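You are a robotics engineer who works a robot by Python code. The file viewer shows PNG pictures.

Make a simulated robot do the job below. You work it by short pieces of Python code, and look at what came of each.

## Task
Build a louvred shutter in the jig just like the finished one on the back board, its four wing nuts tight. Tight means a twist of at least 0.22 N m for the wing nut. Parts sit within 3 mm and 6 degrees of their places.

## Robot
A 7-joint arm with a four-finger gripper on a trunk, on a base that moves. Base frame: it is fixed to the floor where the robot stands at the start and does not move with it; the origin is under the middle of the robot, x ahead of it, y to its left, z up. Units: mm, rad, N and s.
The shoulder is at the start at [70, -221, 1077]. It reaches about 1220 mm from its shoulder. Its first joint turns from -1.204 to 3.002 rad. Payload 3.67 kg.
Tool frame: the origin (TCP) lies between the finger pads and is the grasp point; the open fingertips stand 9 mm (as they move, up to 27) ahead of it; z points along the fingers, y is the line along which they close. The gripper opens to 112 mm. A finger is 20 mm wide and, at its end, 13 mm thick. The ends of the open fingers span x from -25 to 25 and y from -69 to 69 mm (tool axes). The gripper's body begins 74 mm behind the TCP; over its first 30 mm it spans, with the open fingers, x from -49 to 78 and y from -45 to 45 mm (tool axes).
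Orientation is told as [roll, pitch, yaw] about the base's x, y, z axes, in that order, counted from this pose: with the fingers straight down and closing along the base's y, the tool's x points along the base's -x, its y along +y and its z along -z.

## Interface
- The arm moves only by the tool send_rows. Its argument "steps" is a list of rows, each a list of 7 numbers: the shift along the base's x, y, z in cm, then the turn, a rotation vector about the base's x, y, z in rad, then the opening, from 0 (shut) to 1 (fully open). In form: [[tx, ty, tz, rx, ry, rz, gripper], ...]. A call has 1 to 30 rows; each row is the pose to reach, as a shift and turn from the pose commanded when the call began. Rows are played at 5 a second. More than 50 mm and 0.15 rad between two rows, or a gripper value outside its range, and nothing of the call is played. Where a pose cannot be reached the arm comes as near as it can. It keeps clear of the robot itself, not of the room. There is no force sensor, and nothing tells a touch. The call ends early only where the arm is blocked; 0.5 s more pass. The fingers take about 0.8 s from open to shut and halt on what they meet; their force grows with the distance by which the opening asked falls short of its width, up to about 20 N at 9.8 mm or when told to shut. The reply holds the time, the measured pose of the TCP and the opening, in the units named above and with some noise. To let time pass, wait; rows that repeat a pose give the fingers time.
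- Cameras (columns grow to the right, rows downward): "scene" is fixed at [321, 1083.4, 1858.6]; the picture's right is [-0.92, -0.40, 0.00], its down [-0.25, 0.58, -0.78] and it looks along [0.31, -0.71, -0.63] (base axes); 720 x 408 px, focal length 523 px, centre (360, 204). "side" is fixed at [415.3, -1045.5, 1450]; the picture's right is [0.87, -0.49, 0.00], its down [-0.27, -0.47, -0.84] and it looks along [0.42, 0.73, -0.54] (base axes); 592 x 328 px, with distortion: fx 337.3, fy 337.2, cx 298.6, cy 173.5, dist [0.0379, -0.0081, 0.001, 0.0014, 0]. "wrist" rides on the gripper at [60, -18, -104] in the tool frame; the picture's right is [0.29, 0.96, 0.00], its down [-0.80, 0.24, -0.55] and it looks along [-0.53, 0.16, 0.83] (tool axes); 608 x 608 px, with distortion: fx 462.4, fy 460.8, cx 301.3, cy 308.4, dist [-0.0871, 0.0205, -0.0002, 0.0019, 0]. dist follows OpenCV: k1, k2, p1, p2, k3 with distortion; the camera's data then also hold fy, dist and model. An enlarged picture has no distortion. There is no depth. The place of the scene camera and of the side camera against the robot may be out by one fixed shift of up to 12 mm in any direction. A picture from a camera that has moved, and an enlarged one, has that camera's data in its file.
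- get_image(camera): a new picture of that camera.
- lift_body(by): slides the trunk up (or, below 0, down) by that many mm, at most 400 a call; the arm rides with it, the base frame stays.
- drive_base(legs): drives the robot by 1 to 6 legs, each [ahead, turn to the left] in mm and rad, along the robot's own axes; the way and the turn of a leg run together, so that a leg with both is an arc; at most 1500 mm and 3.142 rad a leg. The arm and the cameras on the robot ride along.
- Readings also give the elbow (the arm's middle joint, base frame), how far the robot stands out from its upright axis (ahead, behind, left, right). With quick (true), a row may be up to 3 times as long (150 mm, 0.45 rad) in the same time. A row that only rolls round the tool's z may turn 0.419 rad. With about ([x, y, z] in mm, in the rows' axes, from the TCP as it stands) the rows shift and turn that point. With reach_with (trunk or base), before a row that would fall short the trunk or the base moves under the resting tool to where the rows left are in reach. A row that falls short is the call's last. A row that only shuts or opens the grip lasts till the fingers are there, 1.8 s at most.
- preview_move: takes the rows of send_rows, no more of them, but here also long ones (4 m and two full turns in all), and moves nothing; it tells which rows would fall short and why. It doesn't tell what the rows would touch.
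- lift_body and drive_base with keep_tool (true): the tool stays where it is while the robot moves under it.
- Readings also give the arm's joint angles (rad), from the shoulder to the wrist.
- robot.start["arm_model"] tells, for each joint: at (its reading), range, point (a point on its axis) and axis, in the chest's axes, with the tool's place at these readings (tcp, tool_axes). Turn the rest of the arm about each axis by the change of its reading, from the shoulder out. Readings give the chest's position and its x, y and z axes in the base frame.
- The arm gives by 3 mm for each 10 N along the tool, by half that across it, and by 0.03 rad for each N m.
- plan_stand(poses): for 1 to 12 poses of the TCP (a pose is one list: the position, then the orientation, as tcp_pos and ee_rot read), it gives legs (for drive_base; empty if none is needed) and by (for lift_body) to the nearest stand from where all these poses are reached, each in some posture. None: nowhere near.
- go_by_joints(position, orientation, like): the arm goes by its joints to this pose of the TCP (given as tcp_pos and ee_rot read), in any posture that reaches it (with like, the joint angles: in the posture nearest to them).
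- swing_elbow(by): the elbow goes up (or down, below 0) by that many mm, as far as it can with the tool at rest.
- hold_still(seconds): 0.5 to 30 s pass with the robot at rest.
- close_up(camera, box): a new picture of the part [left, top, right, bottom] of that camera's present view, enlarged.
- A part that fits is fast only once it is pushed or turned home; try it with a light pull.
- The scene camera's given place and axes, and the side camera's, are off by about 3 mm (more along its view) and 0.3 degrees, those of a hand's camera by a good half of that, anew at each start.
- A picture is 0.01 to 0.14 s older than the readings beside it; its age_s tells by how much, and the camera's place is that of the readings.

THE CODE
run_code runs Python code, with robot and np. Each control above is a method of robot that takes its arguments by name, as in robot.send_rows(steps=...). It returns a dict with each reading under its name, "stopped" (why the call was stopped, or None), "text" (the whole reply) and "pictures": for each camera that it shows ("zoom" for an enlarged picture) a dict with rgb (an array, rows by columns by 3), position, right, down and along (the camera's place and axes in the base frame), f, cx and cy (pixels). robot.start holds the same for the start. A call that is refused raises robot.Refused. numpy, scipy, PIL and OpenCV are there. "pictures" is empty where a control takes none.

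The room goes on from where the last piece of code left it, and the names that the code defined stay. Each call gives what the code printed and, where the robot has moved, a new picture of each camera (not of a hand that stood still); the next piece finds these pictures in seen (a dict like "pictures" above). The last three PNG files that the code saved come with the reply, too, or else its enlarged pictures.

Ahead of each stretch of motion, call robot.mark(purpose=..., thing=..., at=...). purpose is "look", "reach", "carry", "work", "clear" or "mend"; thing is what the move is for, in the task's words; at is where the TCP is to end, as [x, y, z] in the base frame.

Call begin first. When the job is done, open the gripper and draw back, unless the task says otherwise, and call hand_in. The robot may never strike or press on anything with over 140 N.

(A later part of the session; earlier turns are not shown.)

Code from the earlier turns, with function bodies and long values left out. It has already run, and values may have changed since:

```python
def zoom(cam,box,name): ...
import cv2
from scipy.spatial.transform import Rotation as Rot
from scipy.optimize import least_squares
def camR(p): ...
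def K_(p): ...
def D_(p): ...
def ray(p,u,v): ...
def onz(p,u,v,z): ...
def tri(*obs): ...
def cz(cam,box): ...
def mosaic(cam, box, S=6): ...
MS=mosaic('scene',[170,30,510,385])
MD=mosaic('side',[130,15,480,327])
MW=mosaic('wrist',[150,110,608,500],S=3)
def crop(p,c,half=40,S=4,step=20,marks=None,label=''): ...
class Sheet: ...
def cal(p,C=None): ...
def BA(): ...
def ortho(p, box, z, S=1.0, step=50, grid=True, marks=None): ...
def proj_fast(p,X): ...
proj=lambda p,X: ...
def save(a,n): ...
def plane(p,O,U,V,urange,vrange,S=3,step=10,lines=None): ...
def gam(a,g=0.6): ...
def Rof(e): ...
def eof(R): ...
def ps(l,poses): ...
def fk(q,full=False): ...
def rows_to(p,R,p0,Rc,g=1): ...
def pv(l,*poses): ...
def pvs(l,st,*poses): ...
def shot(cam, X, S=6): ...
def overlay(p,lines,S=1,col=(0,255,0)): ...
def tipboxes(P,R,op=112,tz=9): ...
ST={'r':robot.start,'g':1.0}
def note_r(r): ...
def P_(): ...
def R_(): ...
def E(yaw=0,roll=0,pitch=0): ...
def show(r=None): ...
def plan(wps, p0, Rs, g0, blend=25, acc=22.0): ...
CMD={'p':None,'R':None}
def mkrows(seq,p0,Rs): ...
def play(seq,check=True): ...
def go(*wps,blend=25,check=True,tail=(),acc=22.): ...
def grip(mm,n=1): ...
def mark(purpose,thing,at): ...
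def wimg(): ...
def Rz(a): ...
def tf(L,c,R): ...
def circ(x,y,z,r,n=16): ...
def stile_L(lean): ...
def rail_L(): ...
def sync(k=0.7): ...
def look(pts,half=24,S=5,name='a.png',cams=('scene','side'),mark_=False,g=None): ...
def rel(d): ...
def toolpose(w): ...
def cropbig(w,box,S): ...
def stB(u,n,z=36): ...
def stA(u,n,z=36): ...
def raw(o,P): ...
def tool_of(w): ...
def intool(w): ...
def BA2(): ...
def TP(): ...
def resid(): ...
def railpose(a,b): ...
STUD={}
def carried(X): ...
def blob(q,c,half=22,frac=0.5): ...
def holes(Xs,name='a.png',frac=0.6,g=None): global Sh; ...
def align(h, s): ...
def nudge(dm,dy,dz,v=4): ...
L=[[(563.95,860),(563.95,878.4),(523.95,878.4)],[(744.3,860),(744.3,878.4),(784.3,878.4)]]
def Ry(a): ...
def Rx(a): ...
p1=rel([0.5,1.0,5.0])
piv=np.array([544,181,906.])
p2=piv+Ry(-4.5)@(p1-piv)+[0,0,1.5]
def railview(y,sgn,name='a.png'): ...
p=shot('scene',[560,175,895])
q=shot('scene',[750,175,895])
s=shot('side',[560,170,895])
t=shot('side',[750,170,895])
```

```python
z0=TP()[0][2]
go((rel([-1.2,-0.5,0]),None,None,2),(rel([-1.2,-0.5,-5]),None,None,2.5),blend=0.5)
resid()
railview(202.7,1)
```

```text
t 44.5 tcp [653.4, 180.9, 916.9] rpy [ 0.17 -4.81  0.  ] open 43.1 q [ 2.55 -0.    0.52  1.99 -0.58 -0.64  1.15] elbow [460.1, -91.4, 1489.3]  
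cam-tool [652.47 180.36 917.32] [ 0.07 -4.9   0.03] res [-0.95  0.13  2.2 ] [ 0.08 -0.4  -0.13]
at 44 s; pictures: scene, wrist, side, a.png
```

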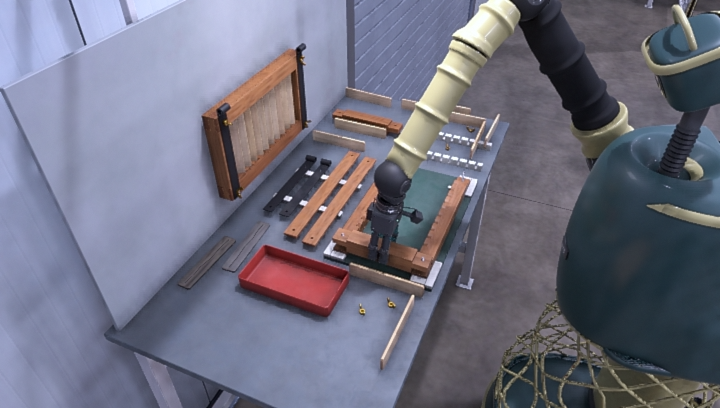

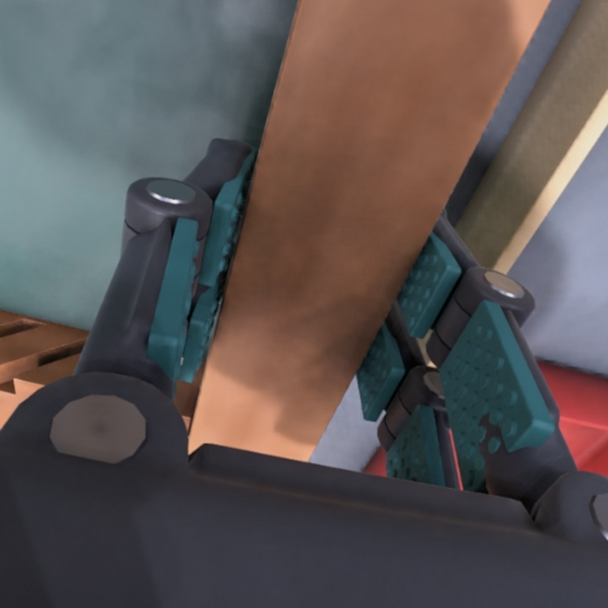

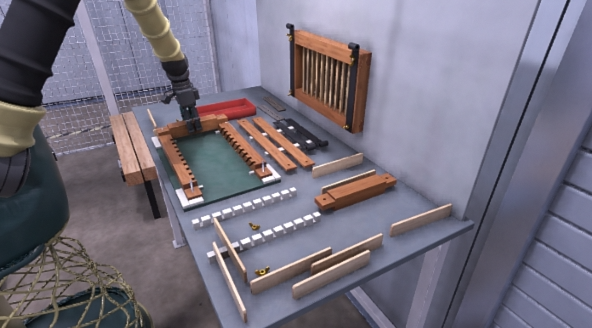

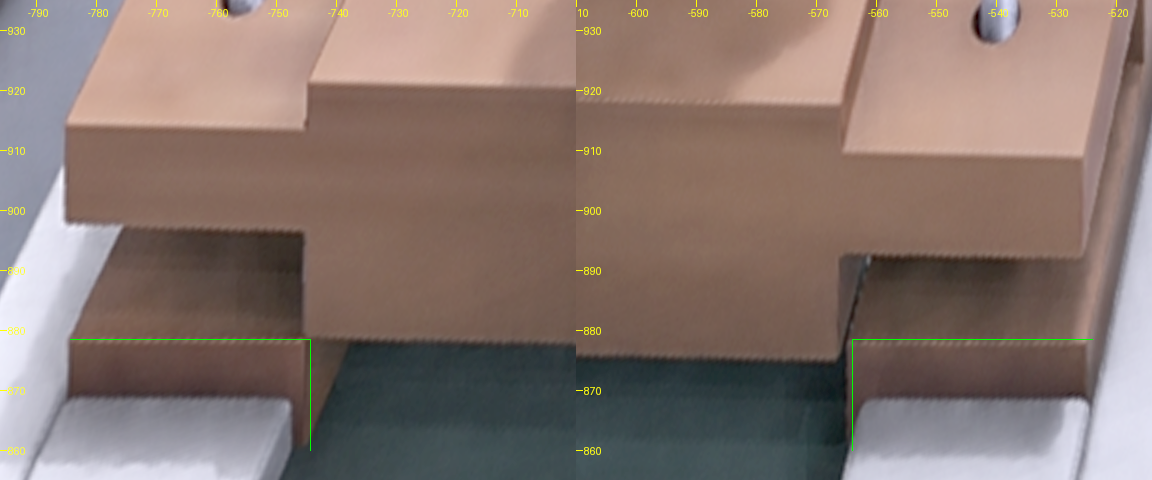

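```python
Rb=CMD['R'].copy()
go((rel([0,0,2.9]),Ry(-0.5)@Rb,None,3),(rel([-1.3,0,2.9]),None,None,1.5),(rel([-1.3,0,-0.5]),Ry(0.4)@Rb,None,2),blend=0.3)
resid()
railview(202.7,1)
```

```text
t 45.8 tcp [651.7, 181.4, 914.9] rpy [-0.4  -3.84  0.17] open 43.1 q [ 2.54  0.    0.52  1.98 -0.57 -0.66  1.15] elbow [465.7, -96.1, 1488.6]  
cam-tool [652.91 180.26 913.65] [-0.4  -3.76  0.07] res [ 0.79  0.03 -0.97] [-0.39  0.34 -0.12]
at 46 s; pictures: scene, wrist, side, a.png
```

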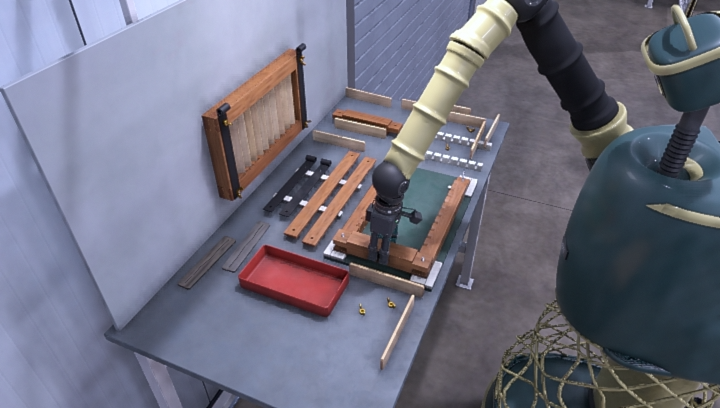

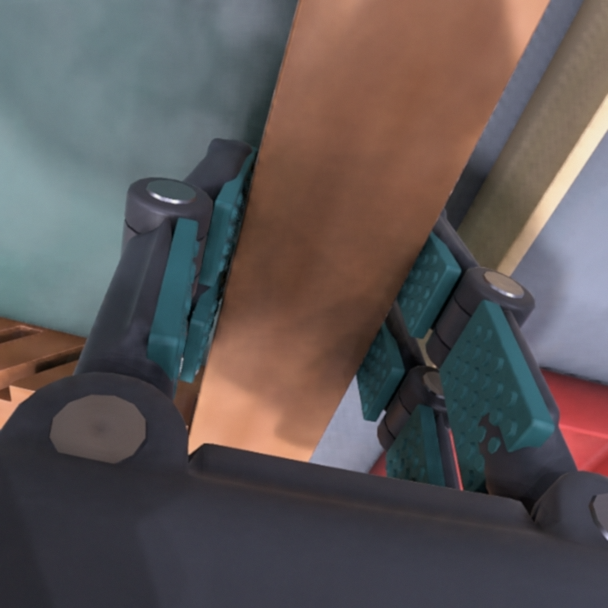

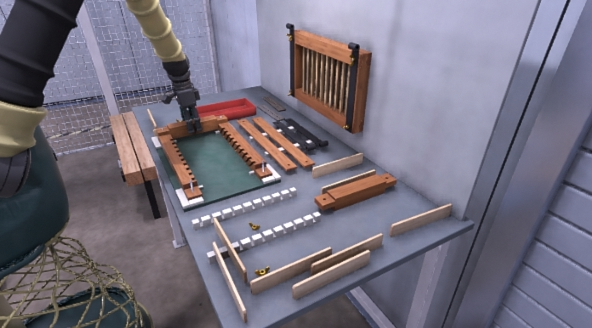

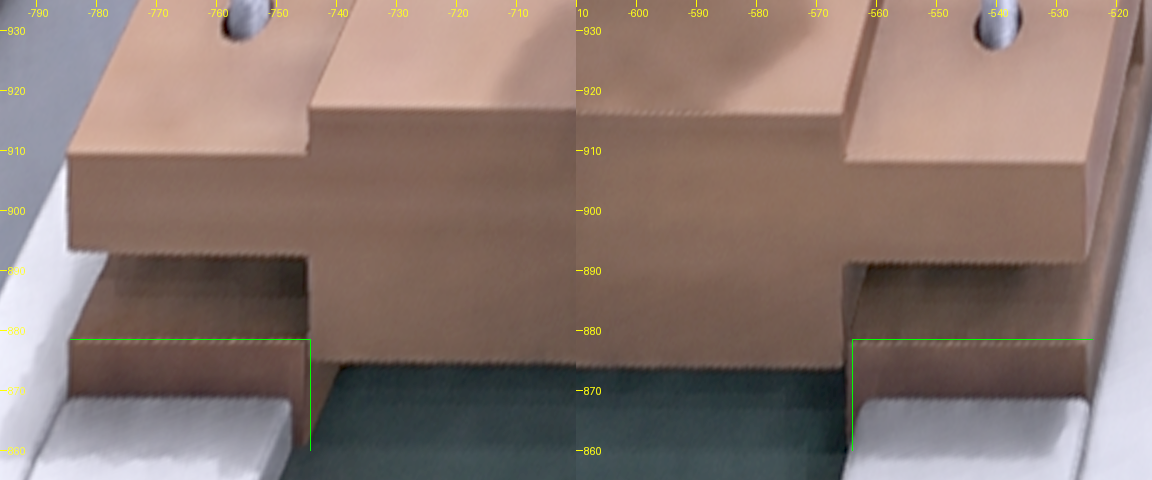

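```python
mark('carry','first rail',[653,180,900])
go((rel([0.3,0,-14.5]),None,None,7))
resid()
railview(202.7,1)
```

```text
t 46.7 tcp [652.4, 181.3, 901.8] rpy [-0.17 -3.67  0.06] open 43.1 q [ 2.52 -0.01  0.51  1.98 -0.57 -0.63  1.15] elbow [466.9, -89.1, 1483.8]  
cam-tool [650.95 180.51 901.09] [-0.16 -3.73  0.08] res [-1.47  0.28  0.98] [-0.14  0.37 -0.1 ]
at 47 s; pictures: scene, wrist, side, a.png
```

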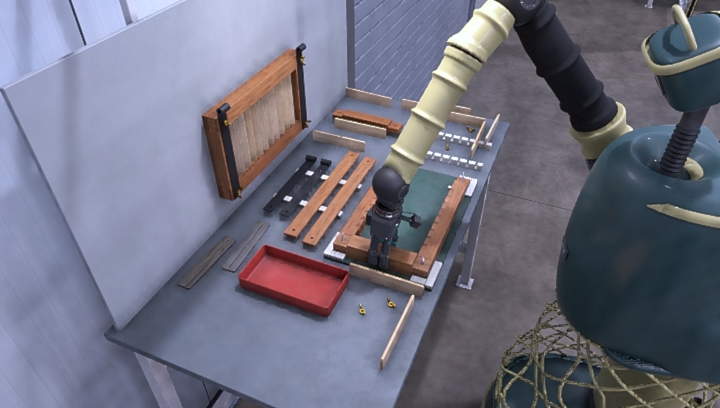

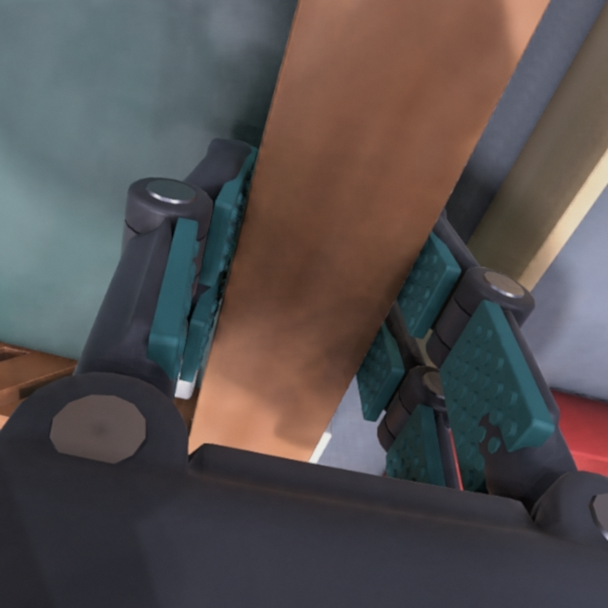

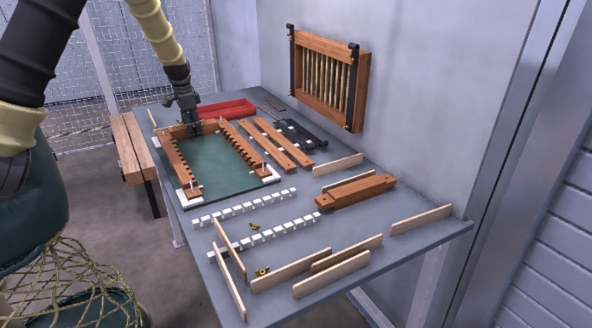

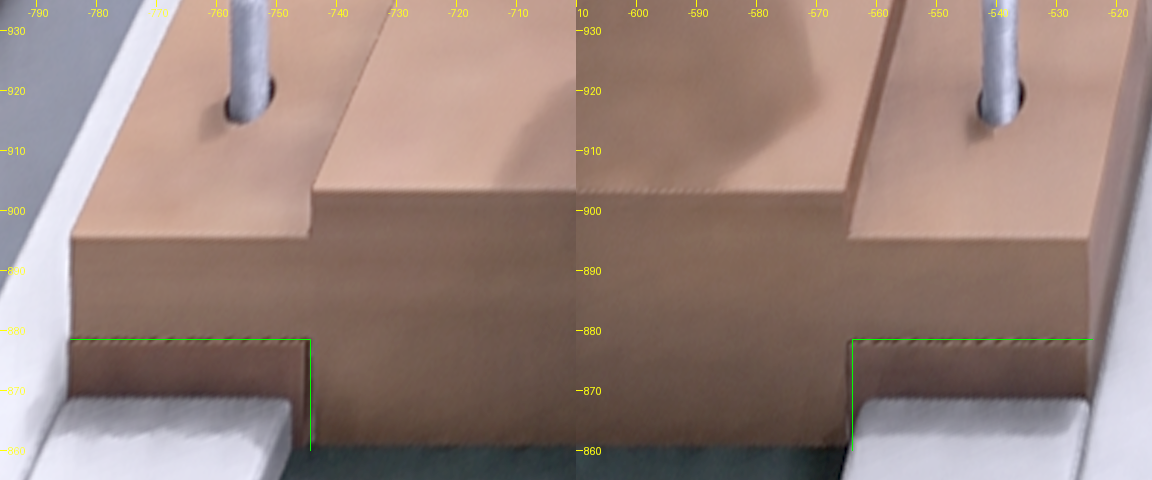

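```python
SL0={1:((900,-288.7),(1096,-288.7)),2:((866,-392.8),(1060,-392.8)),3:((929,-611),(1122,-623)),4:((693,-622),(886,-622)),5:((630,-650),(823,-650)),6:((561,-599.5),(754,-599.5)),10:((519,246),(714,246)),9:((534,283),(537,478))}
def endsheet(keys,M,z=888.4,half=11,S=7):
    rows=[]
    for e in(0,1):
        rows.append(np.hstack([ortho(M,(SL0[k][e][0]-half,SL0[k][e][0]+half,SL0[k][e][1]-half,SL0[k][e][1]+half),z,S=S,grid=False,marks=[SL0[k][e]])[:2*half*S-1,:2*half*S-1] for k in keys]))
    return np.vstack(rows)
keys=[1,2,3,4,5,6,10,9]
save(np.vstack([endsheet(keys,MS),endsheet(keys,MD)]),'a.png')
```

```text
at 47 s; pictures: a.png
```

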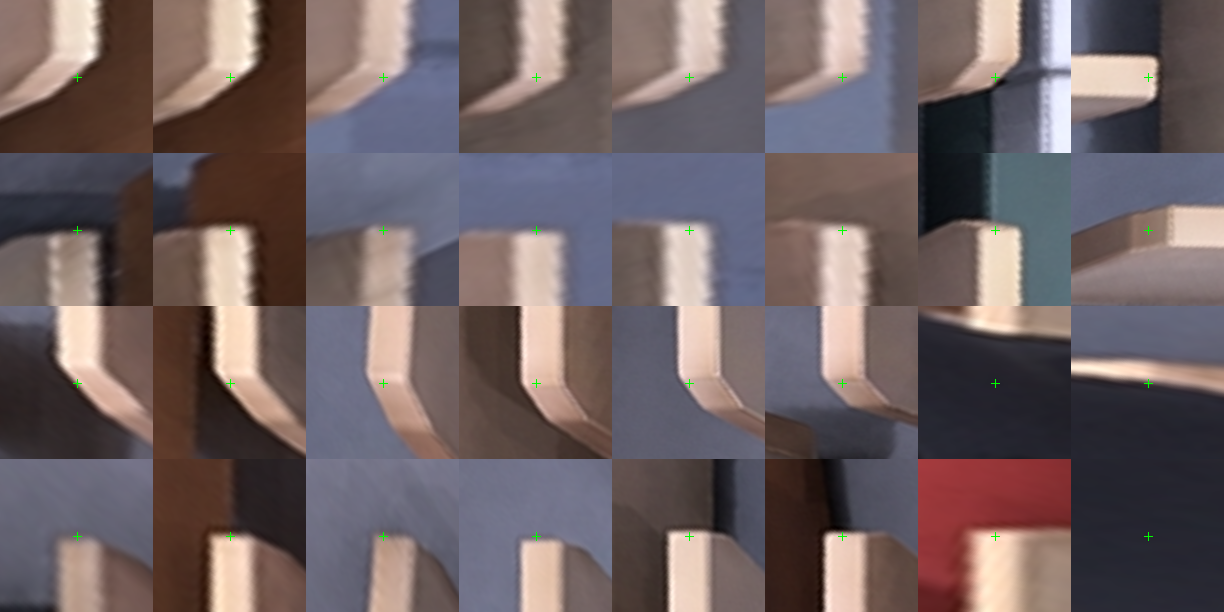

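```python
SL={1:(999.1,-288.75,0),2:(964.3,-393.15,0.27),3:(1026.3,-617.8,-3.85),4:(789.2,-622.8,0.12),5:(727.6,-650.7,0.45),6:(658.2,-599.7,-0.06),10:(617.9,245.6,0),9:(535.7,378.3,89.0-180)}
DD=np.array([0,1,-1])/np.sqrt(2);NN=np.array([0,1,1])/np.sqrt(2)
RS=E(0,45)
def gcen(i): return np.array([654.4-0.07*i,127.0-32*i,879.7])
def slat_tcp(i,back): return gcen(i)-DD*(32.4+back)
def slat_L():
    o=[(-96.5,-20),(96.5,-20),(100,-16.5),(100,16.5),(96.5,20),(-96.5,20),(-100,16.5),(-100,-16.5),(-96.5,-20)]
    return [[(x,y,z) for x,z in o] for y in(3,-3)]
mark('clear','first rail',[652,180,950])
grip(55)
x,y,yw=SL[10]
mark('reach','slat',[x,y,900.8])
go((rel([-2,0,50]),E(0),54,30),([x,y,952],E(yw),22),([x,y,900.8],E(yw),18,22),blend=18,tail=[0])
Pg,Rg=resid()
mark('carry','slat',slat_tcp(0,0))
go(([x,y,985],None,None,35),(slat_tcp(0,95),RS),(slat_tcp(0,54),RS,None,15),blend=30)
P,R=resid()
cs=P+R@[0,0,32.4]
Ls=tf(slat_L(),cs,R)
ims=[]
for c in('scene','side'):
    ims.append(np.hstack([overlay(shot(c,cs+[dx,0,0]),Ls)[40:328,100:500] for dx in(-90,90)]))
save(np.vstack(ims),'a.png')
```

```text
t 47.5 tcp [652.6, 181.6, 899.9] rpy [ 0.11 -4.18  0.06] open 55.0 q [ 2.52 -0.01  0.51  1.99 -0.58 -0.62  1.15] elbow [466.4, -89.0, 1485.6]  
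t 49.8 tcp [616.4, 245.2, 902.0] rpy [-0.4  -0.11 -0.06] open 6.1 q [ 2.49 -0.07  0.61  1.92 -0.49 -0.7   1.18] elbow [469.0, -54.9, 1472.1]  
cam-tool [615.76 244.59 899.92] [-0.28 -0.11  0.09] res [-2.14 -1.01 -0.88] [-0.28 -0.11  0.09]
t 52.8 tcp [654.3, 64.5, 940.7] rpy [44.92  0.11  0.23] open 6.1 q [ 2.47  0.77  0.51  2.23 -0.42 -0.3   0.57] elbow [501.2, -466.3, 1358.8]  
cam-tool [654.09  63.21 941.48] [44.93  0.2   0.13] res [-0.31 -2.69  0.68] [-0.07  0.2   0.13]
at 53 s; pictures: scene, wrist, side, a.png
```

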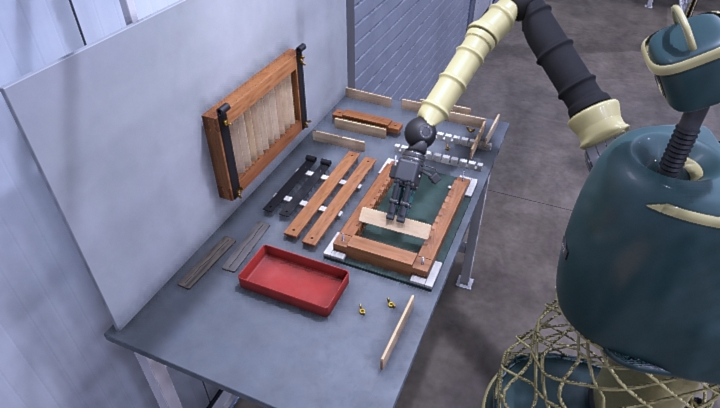

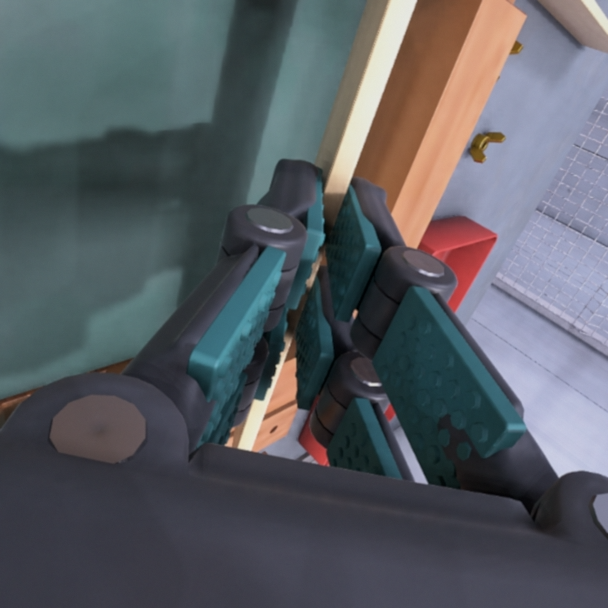

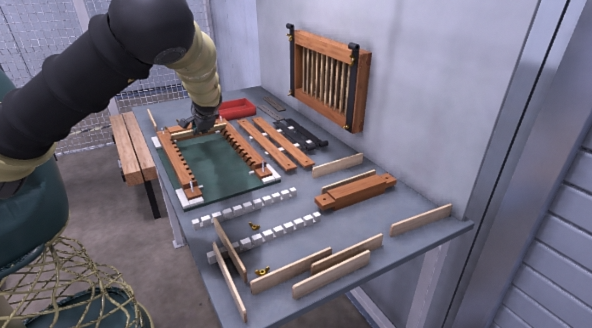

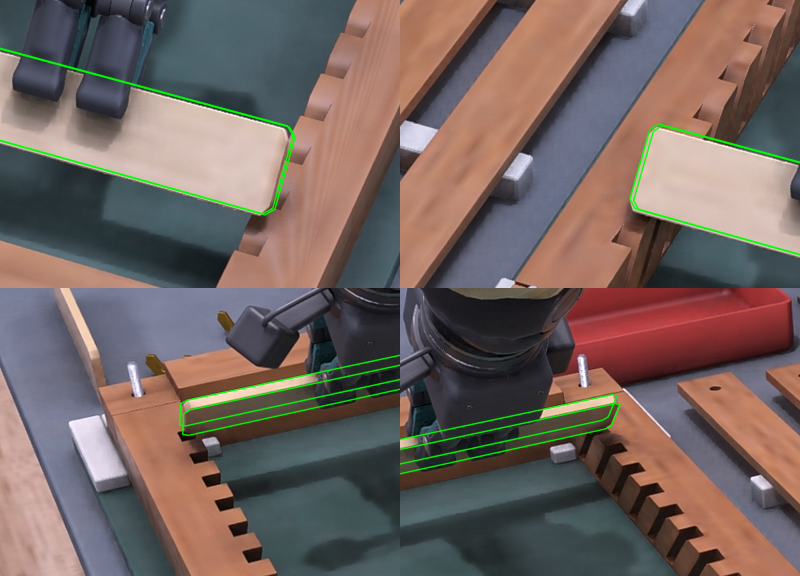

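```python
OUT=np.array([(-96.5,-20),(96.5,-20),(100,-16.5),(100,16.5),(96.5,20),(-96.5,20),(-100,16.5),(-100,-16.5)])
def slat_edges(c,R,campos,sil_only=False):
    cl=R.T@(campos-c);E_=[];n=len(OUT)
    fv=[]
    for i in range(n):
        a,b=OUT[i],OUT[(i+1)%n];t=b-a;nr=np.array([t[1],-t[0]])/np.linalg.norm(t)
        if nr@a<0:nr=-nr
        fv.append(nr@(cl[[0,2]]-a)>0)
    for i in range(n):
        a,b=OUT[i],OUT[(i+1)%n]
        for y in(3,-3):
            vis=(cl[1]-y)*y>0
            if vis!=fv[i] or (vis and fv[i] and not sil_only):
                E_.append((np.array([a[0],y,a[1]]),np.array([b[0],y,b[1]]),vis!=fv[i]))
    return E_
def edgefit(imgs,c0,R0_,edgefun,keep,passes=((8,True),(4,True),(2,False),(1.5,False)),sig=(3,3,3,.004,.02,.01),step=2.5):
    c,R=c0.copy(),R0_.copy()
    sm=[cv2.GaussianBlur(q['rgb'].astype(np.float32)**0.7,(0,0),0.8) for q in imgs]
    for rng,sil in passes:
        M=[]
        for q,im in zip(imgs,sm):
            Xl=[];Tl=[]
            for a,b,s in edgefun(c,R,q['position'],sil):
                L=np.linalg.norm(b-a);m=max(1,int(L/step))
                for t in (np.arange(m)+.5)/m:
                    X=a+t*(b-a)
                    if keep(X,q): Xl.append(X);Tl.append((b-a)/L)
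            if not Xl: continue
            Xl=np.array(Xl);Tl=np.array(Tl);uv=proj(q,c+Xl@R.T);t2=proj(q,c+(Xl+Tl)@R.T)-uv;t2/=np.linalg.norm(t2,axis=1)[:,None];nr=np.c_[-t2[:,1],t2[:,0]]
            H_,W_=im.shape[:2];ok=(uv[:,0]>12)&(uv[:,0]<W_-12)&(uv[:,1]>12)&(uv[:,1]<H_-12)
            if not ok.any(): continue
            Xl,uv,t2,nr=Xl[ok],uv[ok],t2[ok],nr[ok]
            ss=np.arange(-rng-1,rng+1.01,.25);prof=0
            for o in(-1.5,0,1.5):
                pts=(uv[:,None]+ss[None,:,None]*nr[:,None]+o*t2[:,None]).astype(np.float32)
                prof=prof+cv2.remap(im,pts[...,0],pts[...,1],cv2.INTER_CUBIC)/3
            g=np.linalg.norm(prof[:,4:]-prof[:,:-4],axis=2);s2=ss[2:-2]
            k=np.argmax(g*np.exp(-.5*(s2/(1.3*rng))**2),1);gm=g[np.arange(len(k)),k]
            good=(gm>1.3)&(k>0)&(k<len(s2)-1)
            M.append((q,Xl[good],uv[good]+s2[k[good],None]*nr[good],nr[good]))
        def res(x):
            cc=c0+R0_@x[:3];RR=R0_@Rot.from_rotvec(x[3:]).as_matrix()
            return np.concatenate([((proj(q,cc+X@RR.T)-uv)*nr).sum(1)/0.7 for q,X,uv,nr in M]+[x/np.array(sig)])
        s=least_squares(res,np.r_[R0_.T@(c-c0),Rot.from_matrix(R0_.T@R).as_rotvec()],loss='soft_l1' if rng>3 else 'cauchy',x_scale=[1,1,1,.01,.01,.01])
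        c=c0+R0_@s.x[:3];R=R0_@Rot.from_rotvec(s.x[3:]).as_matrix()
    return c,R,[len(m[1]) for m in M],float(np.median(np.abs(s.fun)))*0.7
def fit_slat(cs,R,i,name='a.png',zmax=99):
    imgs=[cal(shot('scene',cs))]+[cal(shot('side',cs+[dx,0,0])) for dx in(-70,70)]
    c,Rf,n,e=edgefit(imgs,cs,R,slat_edges,lambda X,q:X[2]<zmax and abs(X[0])>(32 if q['cam']=='scene' else 60))
    g=gcen(i);ends=[c+Rf@[sx*100,0,20] for sx in(1,-1)]
    print('fit',n,round(e,2),'dx %.2f  back %.1f  dn %.2f'%((c-g)[0],-(c-g)@DD,(c-g)@NN),'| lead corners n',[round(float((p-g)@NN),2) for p in ends],'d',[round(float((p-g)@DD),1) for p in ends],'rot',np.degrees(Rot.from_matrix(RS.T@Rf).as_rotvec()))
    Ls=tf(slat_L(),c,Rf);items=[]
    for q,sx in((imgs[0],-1),(imgs[0],1),(imgs[1],1),(imgs[2],-1)):
        q2=dict(q);q2.pop('cam');big=overlay(q2,Ls,S=2);u,v=(proj(q,c+Rf@[sx*88,0,2])[0]*2).astype(int)
        big=np.pad(big,((130,130),(130,130),(0,0)));items.append(big[v:v+260,u+20:u+240])
    save(np.hstack(items),name)
    return c,Rf
c,Rf=fit_slat(cs,R,0)
print('by readings: dx',(Pg-np.array([x,y,0]))[0],(cs-gcen(0))[0],(cs-gcen(0))@NN)
```

```text
fit [186, 118, 115] 0.27 dx 1.36  back 55.1  dn -0.51 | lead corners n [-0.49, -0.5] d [-35.8, -34.4] rot [-0.05  0.38  0.  ]
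by readings: dx -2.135450176682639 -0.4374141590369618 -1.4610077321131203
at 53 s; pictures: a.png
```

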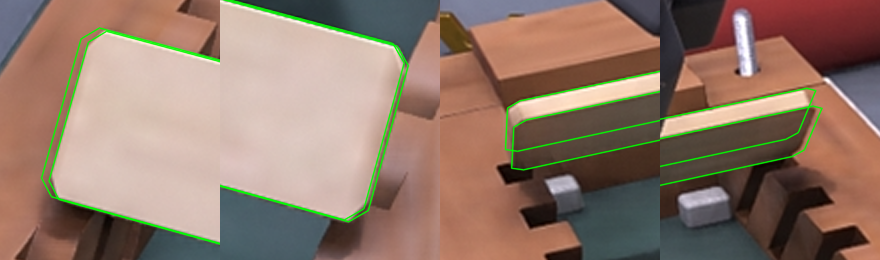

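```python
def setlen(h,ch=3.0):
    global OUT
    OUT=np.array([(-h+ch,-20),(h-ch,-20),(h,-20+ch),(h,20-ch),(h-ch,20),(-h+ch,20),(-h,20-ch),(-h,-20+ch)])
def slat_L(): return [[(x,y,z) for x,z in list(OUT)+[OUT[0]]] for y in(3,-3)]
setlen(99.1)
c,Rf=fit_slat(cs,R,0)
```

```text
fit [194, 119, 123] 0.25 dx 0.42  back 55.1  dn -0.54 | lead corners n [-0.51, -0.55] d [-35.8, -34.4] rot [-0.03  0.38  0.01]
at 53 s; pictures: a.png
```

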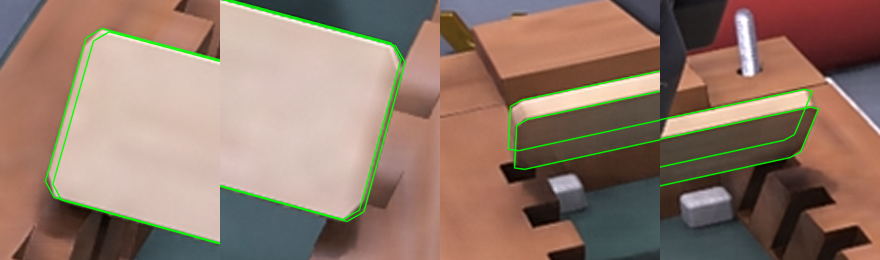

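```python
def insert(c,Rf,i,extra=0.3):
    g=gcen(i);back=-(c-g)@DD;lat=-( (c-g)+back*DD)
    rv=Rot.from_matrix(RS@Rf.T).as_rotvec();rv=rv*np.clip(1-0.003/max(np.linalg.norm(rv),1e-6),0,1)
    Rn=Rot.from_rotvec(rv).as_matrix()@CMD['R'];lat=lat-np.cross(rv,CMD['R']@[0,0,32.4])
    p=CMD['p'].copy()
    go((p+lat+DD*(back-49),Rn,None,8),(p+lat+DD*(back-36),None,None,8),(p+lat+DD*(back+extra),None,None,14),blend=2)
    P,R=resid();return P,R
P0_,R0s=P,R
P,R=insert(c,Rf,0)
c2_,Rf2=fit_slat(c+P-P0_,Rf,0,zmax=-5)
```

```text
t 54.5 tcp [653.2, 104.9, 903.3] rpy [44.81  0.17  0.17] open 6.1 q [ 2.36  0.68  0.55  2.21 -0.41 -0.2   0.56] elbow [540.2, -419.3, 1347.7]  
cam-tool [652.72 103.56 902.72] [44.82  0.2   0.18] res [-1.15 -1.92  0.72] [-0.16  0.36  0.33]
fit [53, 67, 68] 0.21 dx -0.04  back 0.6  dn 1.00 | lead corners n [1.08, 0.84] d [18.9, 20.0] rot [0.11 0.29 0.07]
at 54 s; pictures: scene, wrist, side, a.png
```

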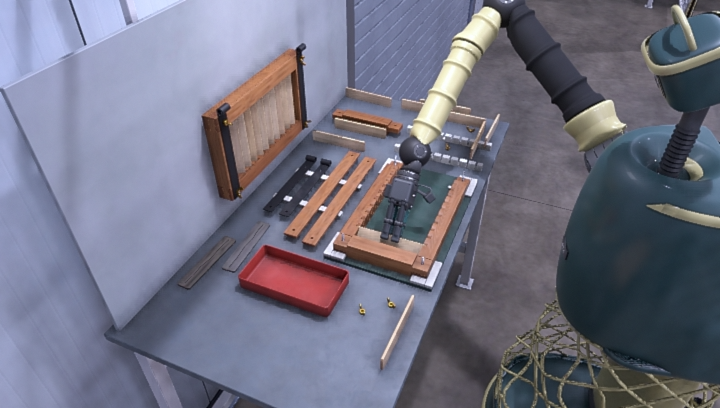

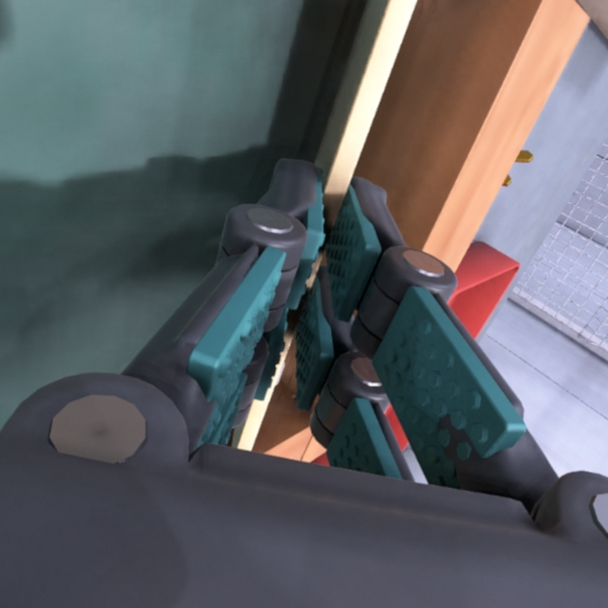

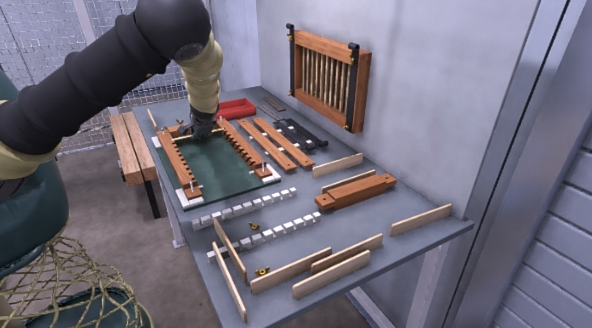

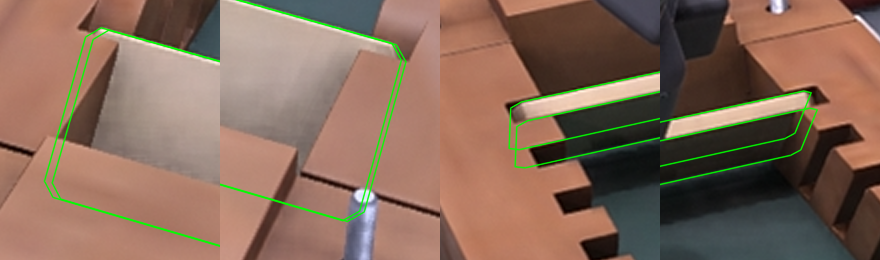

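```python
SL[9]=(535.7,378.3,89.0)
OFF=np.array([0.,1.5,-0.5])   # arm's usual miss at the hover
def release_and_reach(k,op=18,via=(),zg=900.8,stop=False,corr=(0,0,0)):
    x,y,yw=SL[k][:3];x+=corr[0];y+=corr[1]
    mark('clear','slat',CMD['p']-DD*45);grip(15)
    mark('reach','slat',[x,y,zg])
    wps=[(CMD['p']-DD*55,None,15,30)]+list(via)+[([x,y,zg+62],E(yw),op),([x,y,zg+(24 if stop else 0)],E(yw),op,22)]
    go(*wps,blend=28,tail=[] if stop else [0])
    return resid()
def carry_slat(i,via=(),lift=80):
    mark('carry','slat',slat_tcp(i,0))
    go((rel([0,0,lift]),None,None,35),*via,(slat_tcp(i,100)+OFF,RS),(slat_tcp(i,54)+OFF,RS,None,16),blend=32)
    P,R=resid();cs=P+R@[0,0,32.4]
    c,Rf=fit_slat(cs,R,i);return P,c,Rf
def dry(wps):
    seq=plan(wps,CMD['p'],CMD['R'],ST['g']);sub=seq[::-1][::int(np.ceil(len(seq)/30))][::-1]
    t=robot.preview_move(steps=mkrows(sub,CMD['p'],CMD['R']))['text'];print(t[:500]);return 'every row' in t
x,y,yw=SL[9]
ok=dry([(CMD['p']-DD*55,None),([620,180,985],E(30,15)),([x,y,963],E(yw)),([x,y,900],E(yw)),([x,y,980],E(yw)),(slat_tcp(1,100),RS),(slat_tcp(1,0),RS)])
if ok:
    release_and_reach(9,via=[([620,180,985],E(30,15),18)],corr=(1.5,0.5,0))
    P0_,c,Rf=carry_slat(1)
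```

```text
every row is in reach
t 55.0 tcp [653.5, 105.0, 902.8] rpy [44.98  0.    0.06] open 15.0 q [ 2.36  0.68  0.55  2.21 -0.41 -0.2   0.56] elbow [540.2, -419.3, 1347.7]  
t 59.9 tcp [537.5, 378.3, 901.1] rpy [-0.34  0.   89.21] open 6.3 q [ 2.33 -0.12  0.92  1.78 -0.76 -0.88  0.02] elbow [513.0, -8.4, 1412.5]  
cam-tool [538.05 376.51 901.5 ] [-0.3  0.2 89.1] res [ 0.85 -2.29  0.7 ] [-0.2  -0.29  0.1 ]
t 64.3 tcp [656.7, 36.1, 940.7] rpy [44.86  0.06  0.34] open 6.3 q [ 2.51  0.82  0.46  2.24 -0.42 -0.34  0.52] elbow [483.0, -488.8, 1352.4]  
cam-tool [655.07  33.76 940.67] [44.93  0.12  0.27] res [ 0.74 -1.64  0.38] [-0.07  0.12  0.27]
fit [52, 124, 107] 0.22 dx -0.96  back 48.5  dn 0.82 | lead corners n [0.36, 1.37] d [-29.8, -27.3] rot [-0.14  0.71 -0.29]
at 64 s; pictures: scene, wrist, side, a.png
```

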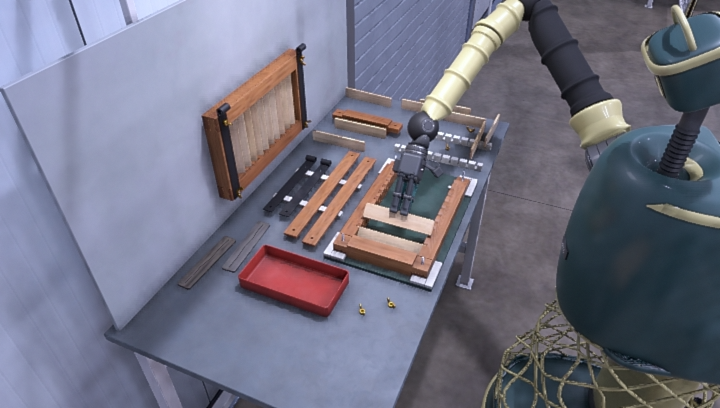

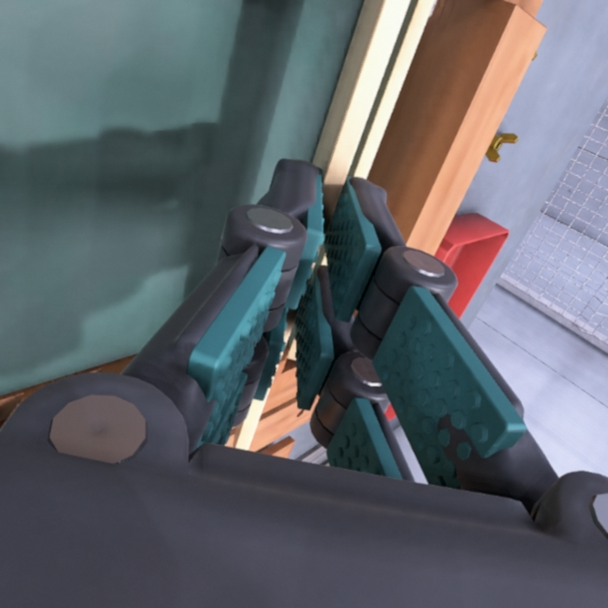

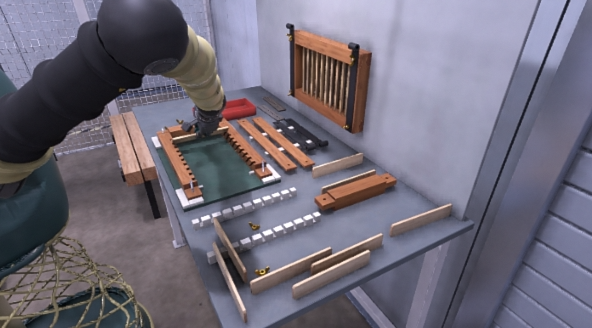

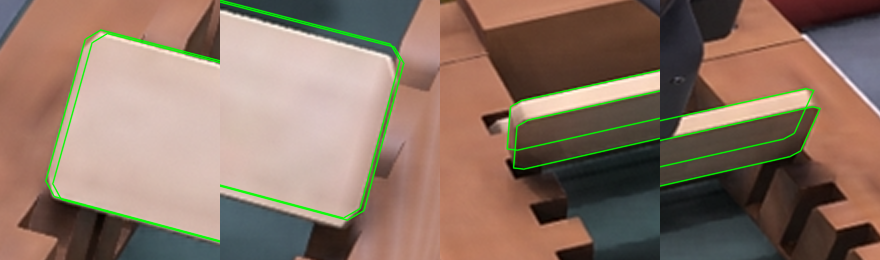

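```python
c,Rf=fit_slat(c+DD*1.2,Rf@Ry(0.9),1)
pg=np.array([537.2,378.8,900.8])
seq=plan([(pg+[0,0,80],None,None,35),(slat_tcp(1,100)+OFF,RS),(slat_tcp(1,54)+OFF,RS,None,16)],pg,E(89),0,32)
for p,R,g in seq:
    e=[p+R@[sx*99,0,52.4] for sx in(1,-1)];print(p.round(),e[0].round(),e[1].round())
```

```text
fit [193, 119, 100] 0.25 dx -0.92  back 47.3  dn 1.24 | lead corners n [1.06, 1.48] d [-27.6, -27.1] rot [-0.07  0.15 -0.12]
[537. 379. 911.] [535. 280. 859.] [539. 478. 859.]
[537. 379. 941.] [535. 280. 889.] [539. 478. 889.]
[538. 375. 970.] [535. 277. 917.] [541. 474. 918.]
[544. 356. 980.] [532. 259. 924.] [553. 456. 932.]
[554. 326. 980.] [527. 235. 920.] [572. 427. 935.]
[563. 296. 979.] [524. 212. 917.] [591. 397. 938.]
[572. 267. 978.] [521. 190. 914.] [610. 365. 941.]
[581. 237. 978.] [518. 171. 913.] [629. 332. 943.]
[591. 207. 977.] [518. 152. 913.] [647. 298. 945.]
[600. 177. 977.] [518. 134. 913.] [665. 263. 945.]
[609. 148. 976.] [520. 118. 915.] [682. 227. 945.]
[618. 118. 975.] [524. 101. 918.] [699. 190. 945.]
[628.  88. 975.] [529.  86. 921.] [715. 152. 943.]
[637.  59. 974.] [537.  70. 926.] [729. 113. 941.]
[646.  30. 973.] [545.  55. 931.] [742.  76. 939.]
[652.  12. 972.] [552.  46. 933.] [750.  52. 935.]
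[654.  12. 966.] [555.  48. 928.] [753.  49. 929.]
[654.  19. 956.] [555.  56. 919.] [753.  56. 919.]
[654.  30. 945.] [555.  67. 908.] [753.  67. 908.]
[654.  35. 940.] [555.  72. 903.] [753.  72. 903.]
at 64 s; pictures: a.png
```

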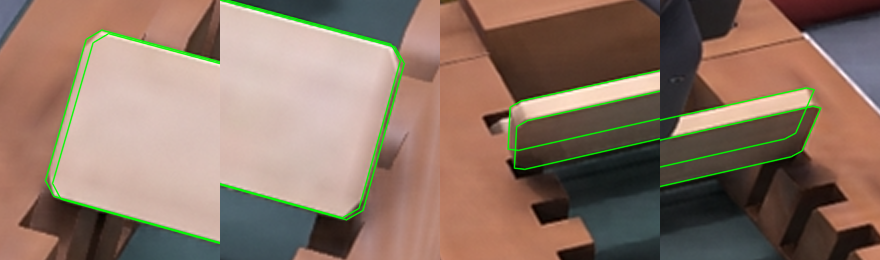

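```python
def insert(c,Rf,i,extra=0.5):
    g=gcen(i);back=-(c-g)@DD;lat=-( (c-g)+back*DD)
    rv=Rot.from_matrix(RS@Rf.T).as_rotvec();rv=rv*np.clip(1-0.003/max(np.linalg.norm(rv),1e-6),0,1)
    Rn=Rot.from_rotvec(rv).as_matrix()@CMD['R'];lat=lat-np.cross(rv,CMD['R']@[0,0,32.4])-0.3*NN
    p=CMD['p'].copy()
    go((p+lat+DD*max(1,back-49),Rn,None,8),(p+lat+DD*(back-36),None,None,8),(p+lat+DD*(back+extra),None,None,14),blend=2)
    P,R=resid();return P,R
def do_insert(P0_,c,Rf,i):
    P,R=insert(c,Rf,i);return fit_slat(c+P-P0_,Rf,i,zmax=-5,name='b.png')
do_insert(P0_,c,Rf,1)
# the two slats standing in the comb, from the start pictures
S78=[((560,-378,894),'7a'),((560,-572,894),'7b'),((529,-458,894),'8a'),((524,-652,890),'8b')]
Sh=Sheet([(cal(M),np.array(X,float),l) for M in(MS,MD,MW) for X,l in S78],4,half=40,S=3,name='a.png')
```

```text
t 65.5 tcp [655.3, 67.3, 906.9] rpy [45.09  0.06  0.34] open 6.3 q [ 2.4   0.76  0.5   2.23 -0.41 -0.25  0.51] elbow [519.9, -455.4, 1342.4]  
cam-tool [653.9   68.02 906.52] [45.1   0.13  0.25] res [-1.33 -0.12  1.13] [0.11 0.13 0.28]
fit [53, 65, 65] 0.19 dx -1.53  back 0.1  dn 0.30 | lead corners n [0.08, 0.53] d [19.7, 20.2] rot [-0.    0.15 -0.13]
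at 66 s; pictures: scene, wrist, side, b.png, a.png
```

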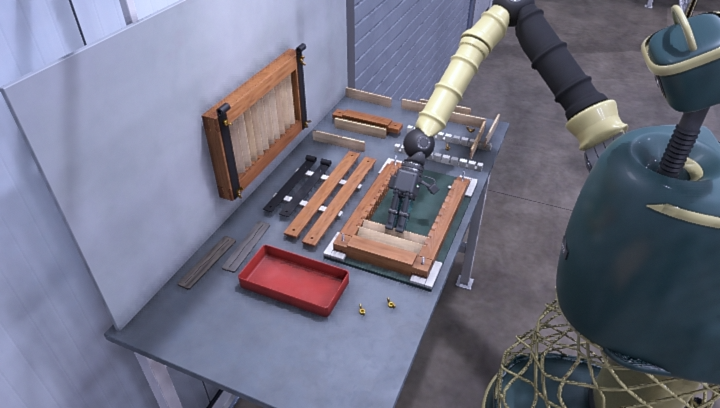

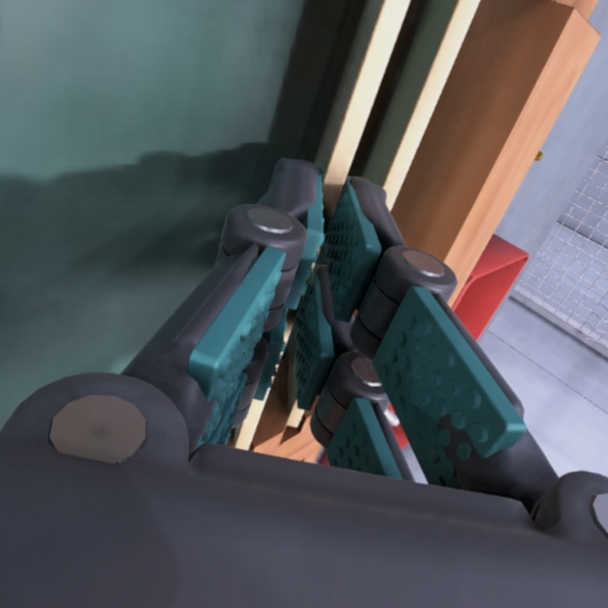

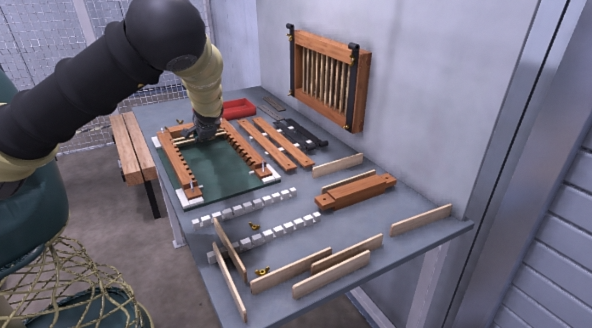

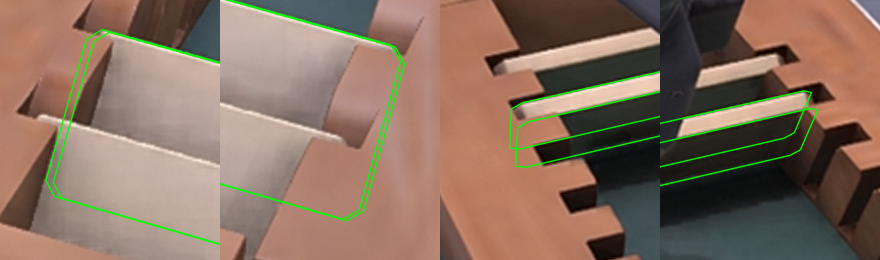

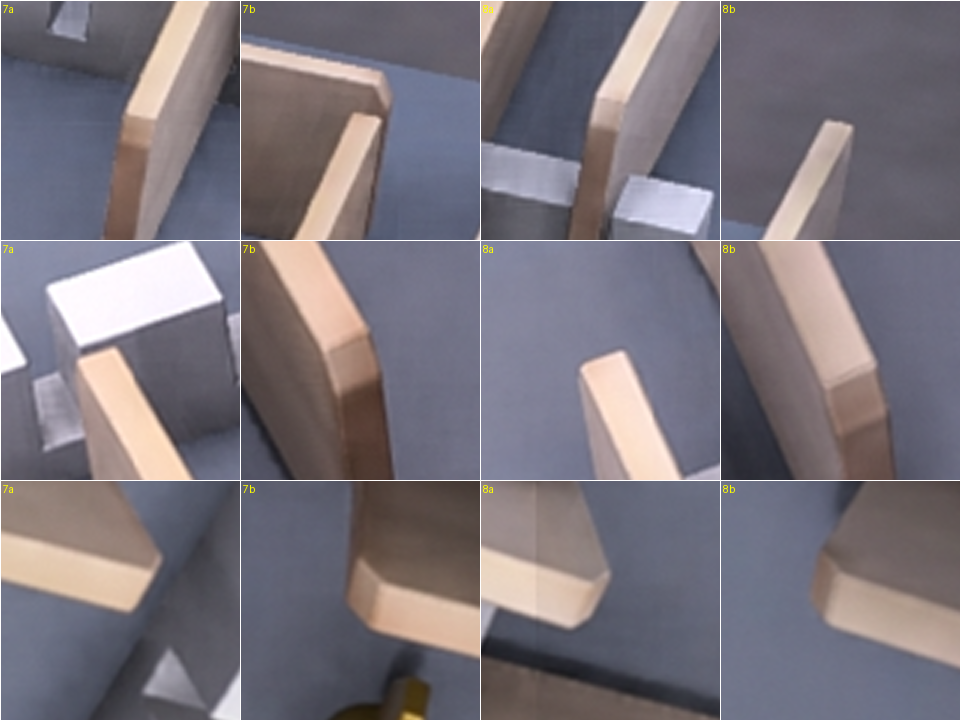

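```python
for k,(a1,a2,b1,b2) in ((7,((140,117),(97,353),(367,115),(348,340))),(8,((610,98),(604,356),(838,123),(850,375)))):
    A,ea=tri(Sh(*a1),Sh(*a2));B,eb=tri(Sh(*b1),Sh(*b2));m=(A+B)/2
    print(k,A,B,ea,eb,np.linalg.norm(A-B),m,np.degrees(np.arctan2(*(A-B)[1::-1])),np.degrees(np.arcsin((A-B)[2]/np.linalg.norm(A-B))))
    SL[k]=(m[0],m[1],np.degrees(np.arctan2(*(A-B)[1::-1])),m[2],np.degrees(np.arcsin((A-B)[2]/np.linalg.norm(A-B))))
def fit_slat2(cs,R,i):
    c,Rf=fit_slat(cs,R,i)
    if abs((c-cs)@DD)>2.5: c,Rf=fit_slat(cs+DD*((c-cs)@DD)*1.1,R,i)
    return c,Rf
def carry_slat(i,via=(),lift=85):
    mark('carry','slat',slat_tcp(i,0))
    go((rel([0,0,lift]),None,None,35),*via,(slat_tcp(i,110)+OFF,RS),(slat_tcp(i,56)+OFF,RS,None,16),blend=32)
    P,R=resid();cs=P+R@[0,0,32.4]
    c,Rf=fit_slat2(cs,R,i);return P,c,Rf
release_and_reach(1,via=[([780,-130,985],E(0,25),18)],corr=(0.3,1.0,0))
P0_,c,Rf=carry_slat(2,via=[([880,-250,992],E(0,12))])
```

```text
7 [ 556.89 -377.49  896.14] [ 558.9  -570.8   896.46] [0.3, 0.3] [0.2, 0.2] 193.32700611191314 [ 557.89 -474.15  896.3 ] 90.59465509949727 -0.09642971117187213
8 [ 528.69 -460.75  897.21] [ 524.37 -653.13  888.53] [0.2, 0.2] [0.1, 0.1] 192.6251269547738 [ 526.53 -556.94  892.87] 88.71369518914926 2.584051550860982
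t 66.1 tcp [654.1, 67.5, 906.0] rpy [44.81 -0.06  0.23] open 14.9 q [ 2.41  0.75  0.5   2.23 -0.41 -0.24  0.51] elbow [524.6, -452.1, 1348.0]  
t 70.3 tcp [999.1, -287.8, 900.6] rpy [-0.11  0.17 -0.06] open 6.1 q [ 2.27  0.59  0.23  1.27 -0.64 -1.07  0.27] elbow [573.7, -382.1, 1330.0]  
cam-tool [ 998.74 -288.91  900.21] [-0.09  0.15 -0.05] res [-0.66 -1.16 -0.59] [-0.09  0.16 -0.05]
t 74.4 tcp [652.8, 1.6, 942.7] rpy [44.75 -0.06  0.11] open 6.1 q [ 2.57  0.88  0.39  2.25 -0.44 -0.38  0.5 ] elbow [459.7, -520.2, 1346.2]  
cam-tool [652.59   1.49 941.24] [44.82 -0.    0.21] res [-1.67 -0.5  -0.47] [-0.18 -0.    0.21]
fit [193, 107, 99] 0.24 dx -0.77  back 55.0  dn 0.32 | lead corners n [0.14, 0.52] d [-34.9, -35.2] rot [-0.03 -0.08 -0.11]
at 74 s; pictures: scene, wrist, side, a.png
```

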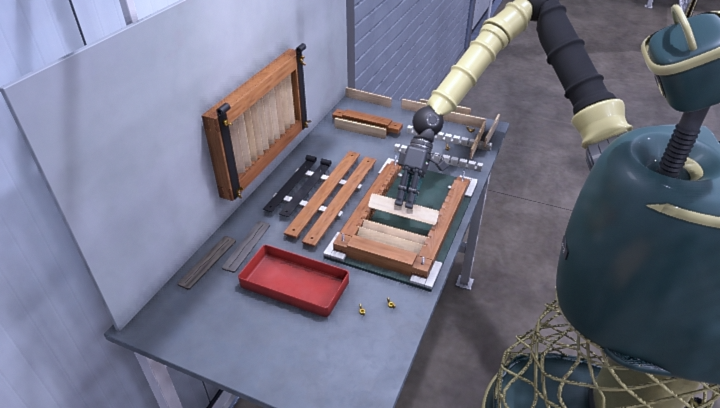

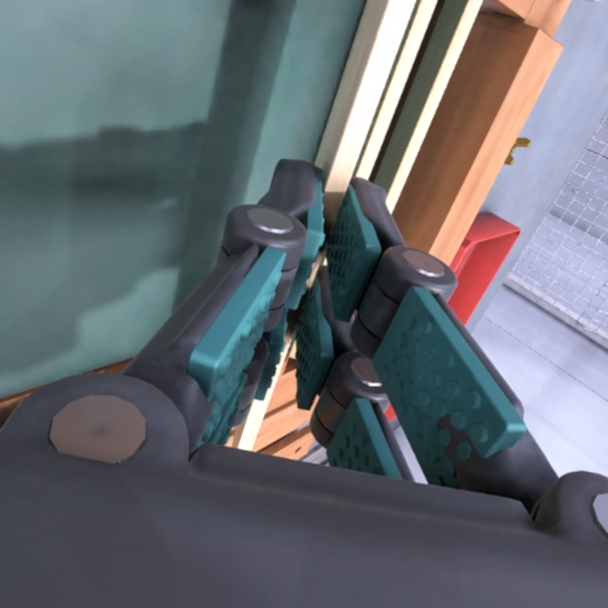

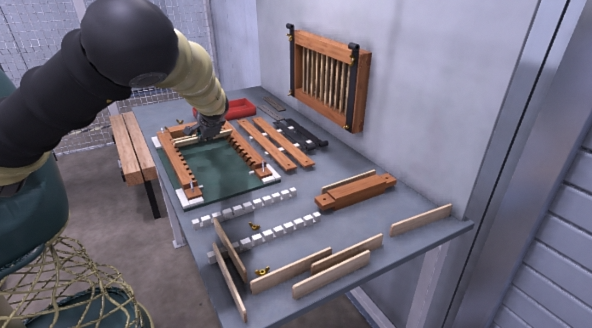

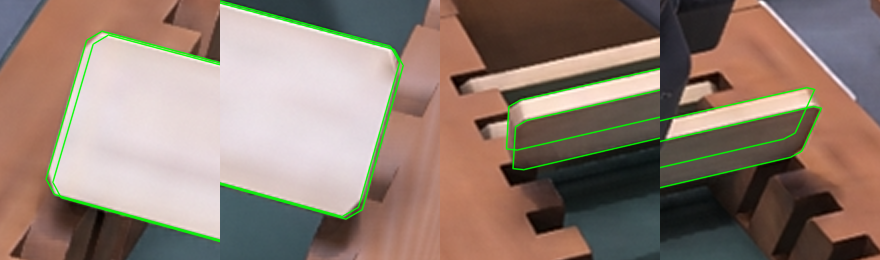

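```python
def seated(P0_,c,Rf,i):
    c2_,_=do_insert(P0_,c,Rf,i);d=c2_-gcen(i)
    assert abs(d@DD)<1.6 and abs(d@NN)<1.6,'not seated'
seated(P0_,c,Rf,2)
release_and_reach(2,op=15,via=[([780,-180,985],E(0,25),15)],corr=(0.3,2.5,0))
P0_,c,Rf=carry_slat(3,via=[([860,-300,992],E(0,12))])
```

```text
t 76.0 tcp [653.7, 40.1, 901.8] rpy [44.86  0.06  0.11] open 6.1 q [ 2.43  0.8   0.46  2.24 -0.43 -0.27  0.49] elbow [509.8, -479.1, 1338.5]  
cam-tool [654.79  40.43 901.8 ] [44.79  0.08  0.09] res [-0.25 -0.4  -0.2 ] [-0.21  0.08  0.09]
fit [54, 67, 67] 0.21 dx -0.18  back -0.0  dn 0.63 | lead corners n [0.58, 0.65] d [20.0, 20.1] rot [ 0.04  0.02 -0.02]
t 76.6 tcp [654.5, 42.1, 901.2] rpy [44.86  0.06  0.11] open 14.6 q [ 2.43  0.8   0.46  2.24 -0.43 -0.27  0.49] elbow [508.0, -477.1, 1337.1]  
t 81.1 tcp [964.0, -390.2, 902.4] rpy [-0.06 -0.06  0.23] open 5.8 q [ 2.37  0.72  0.14  1.33 -0.7  -1.06  0.18] elbow [532.3, -450.5, 1332.7]  
cam-tool [ 963.   -391.34  901.96] [-0.08  0.02  0.21] res [-1.6  -0.69  1.16] [-0.08  0.02 -0.06]
t 85.2 tcp [653.8, -30.0, 942.4] rpy [44.63  0.11 -0.11] open 5.8 q [ 2.63  0.94  0.33  2.25 -0.47 -0.43  0.48] elbow [440.3, -549.8, 1334.4]  
cam-tool [651.82 -30.52 942.13] [44.61 -0.02 -0.07] res [-2.37 -0.51  0.42] [-0.39 -0.02 -0.07]
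fit [192, 105, 98] 0.24 dx -0.20  back 54.6  dn 0.25 | lead corners n [0.2, -0.27] d [-34.6, -34.6] rot [0.84 0.   0.13]
at 85 s; pictures: scene, wrist, side, b.png, a.png
```

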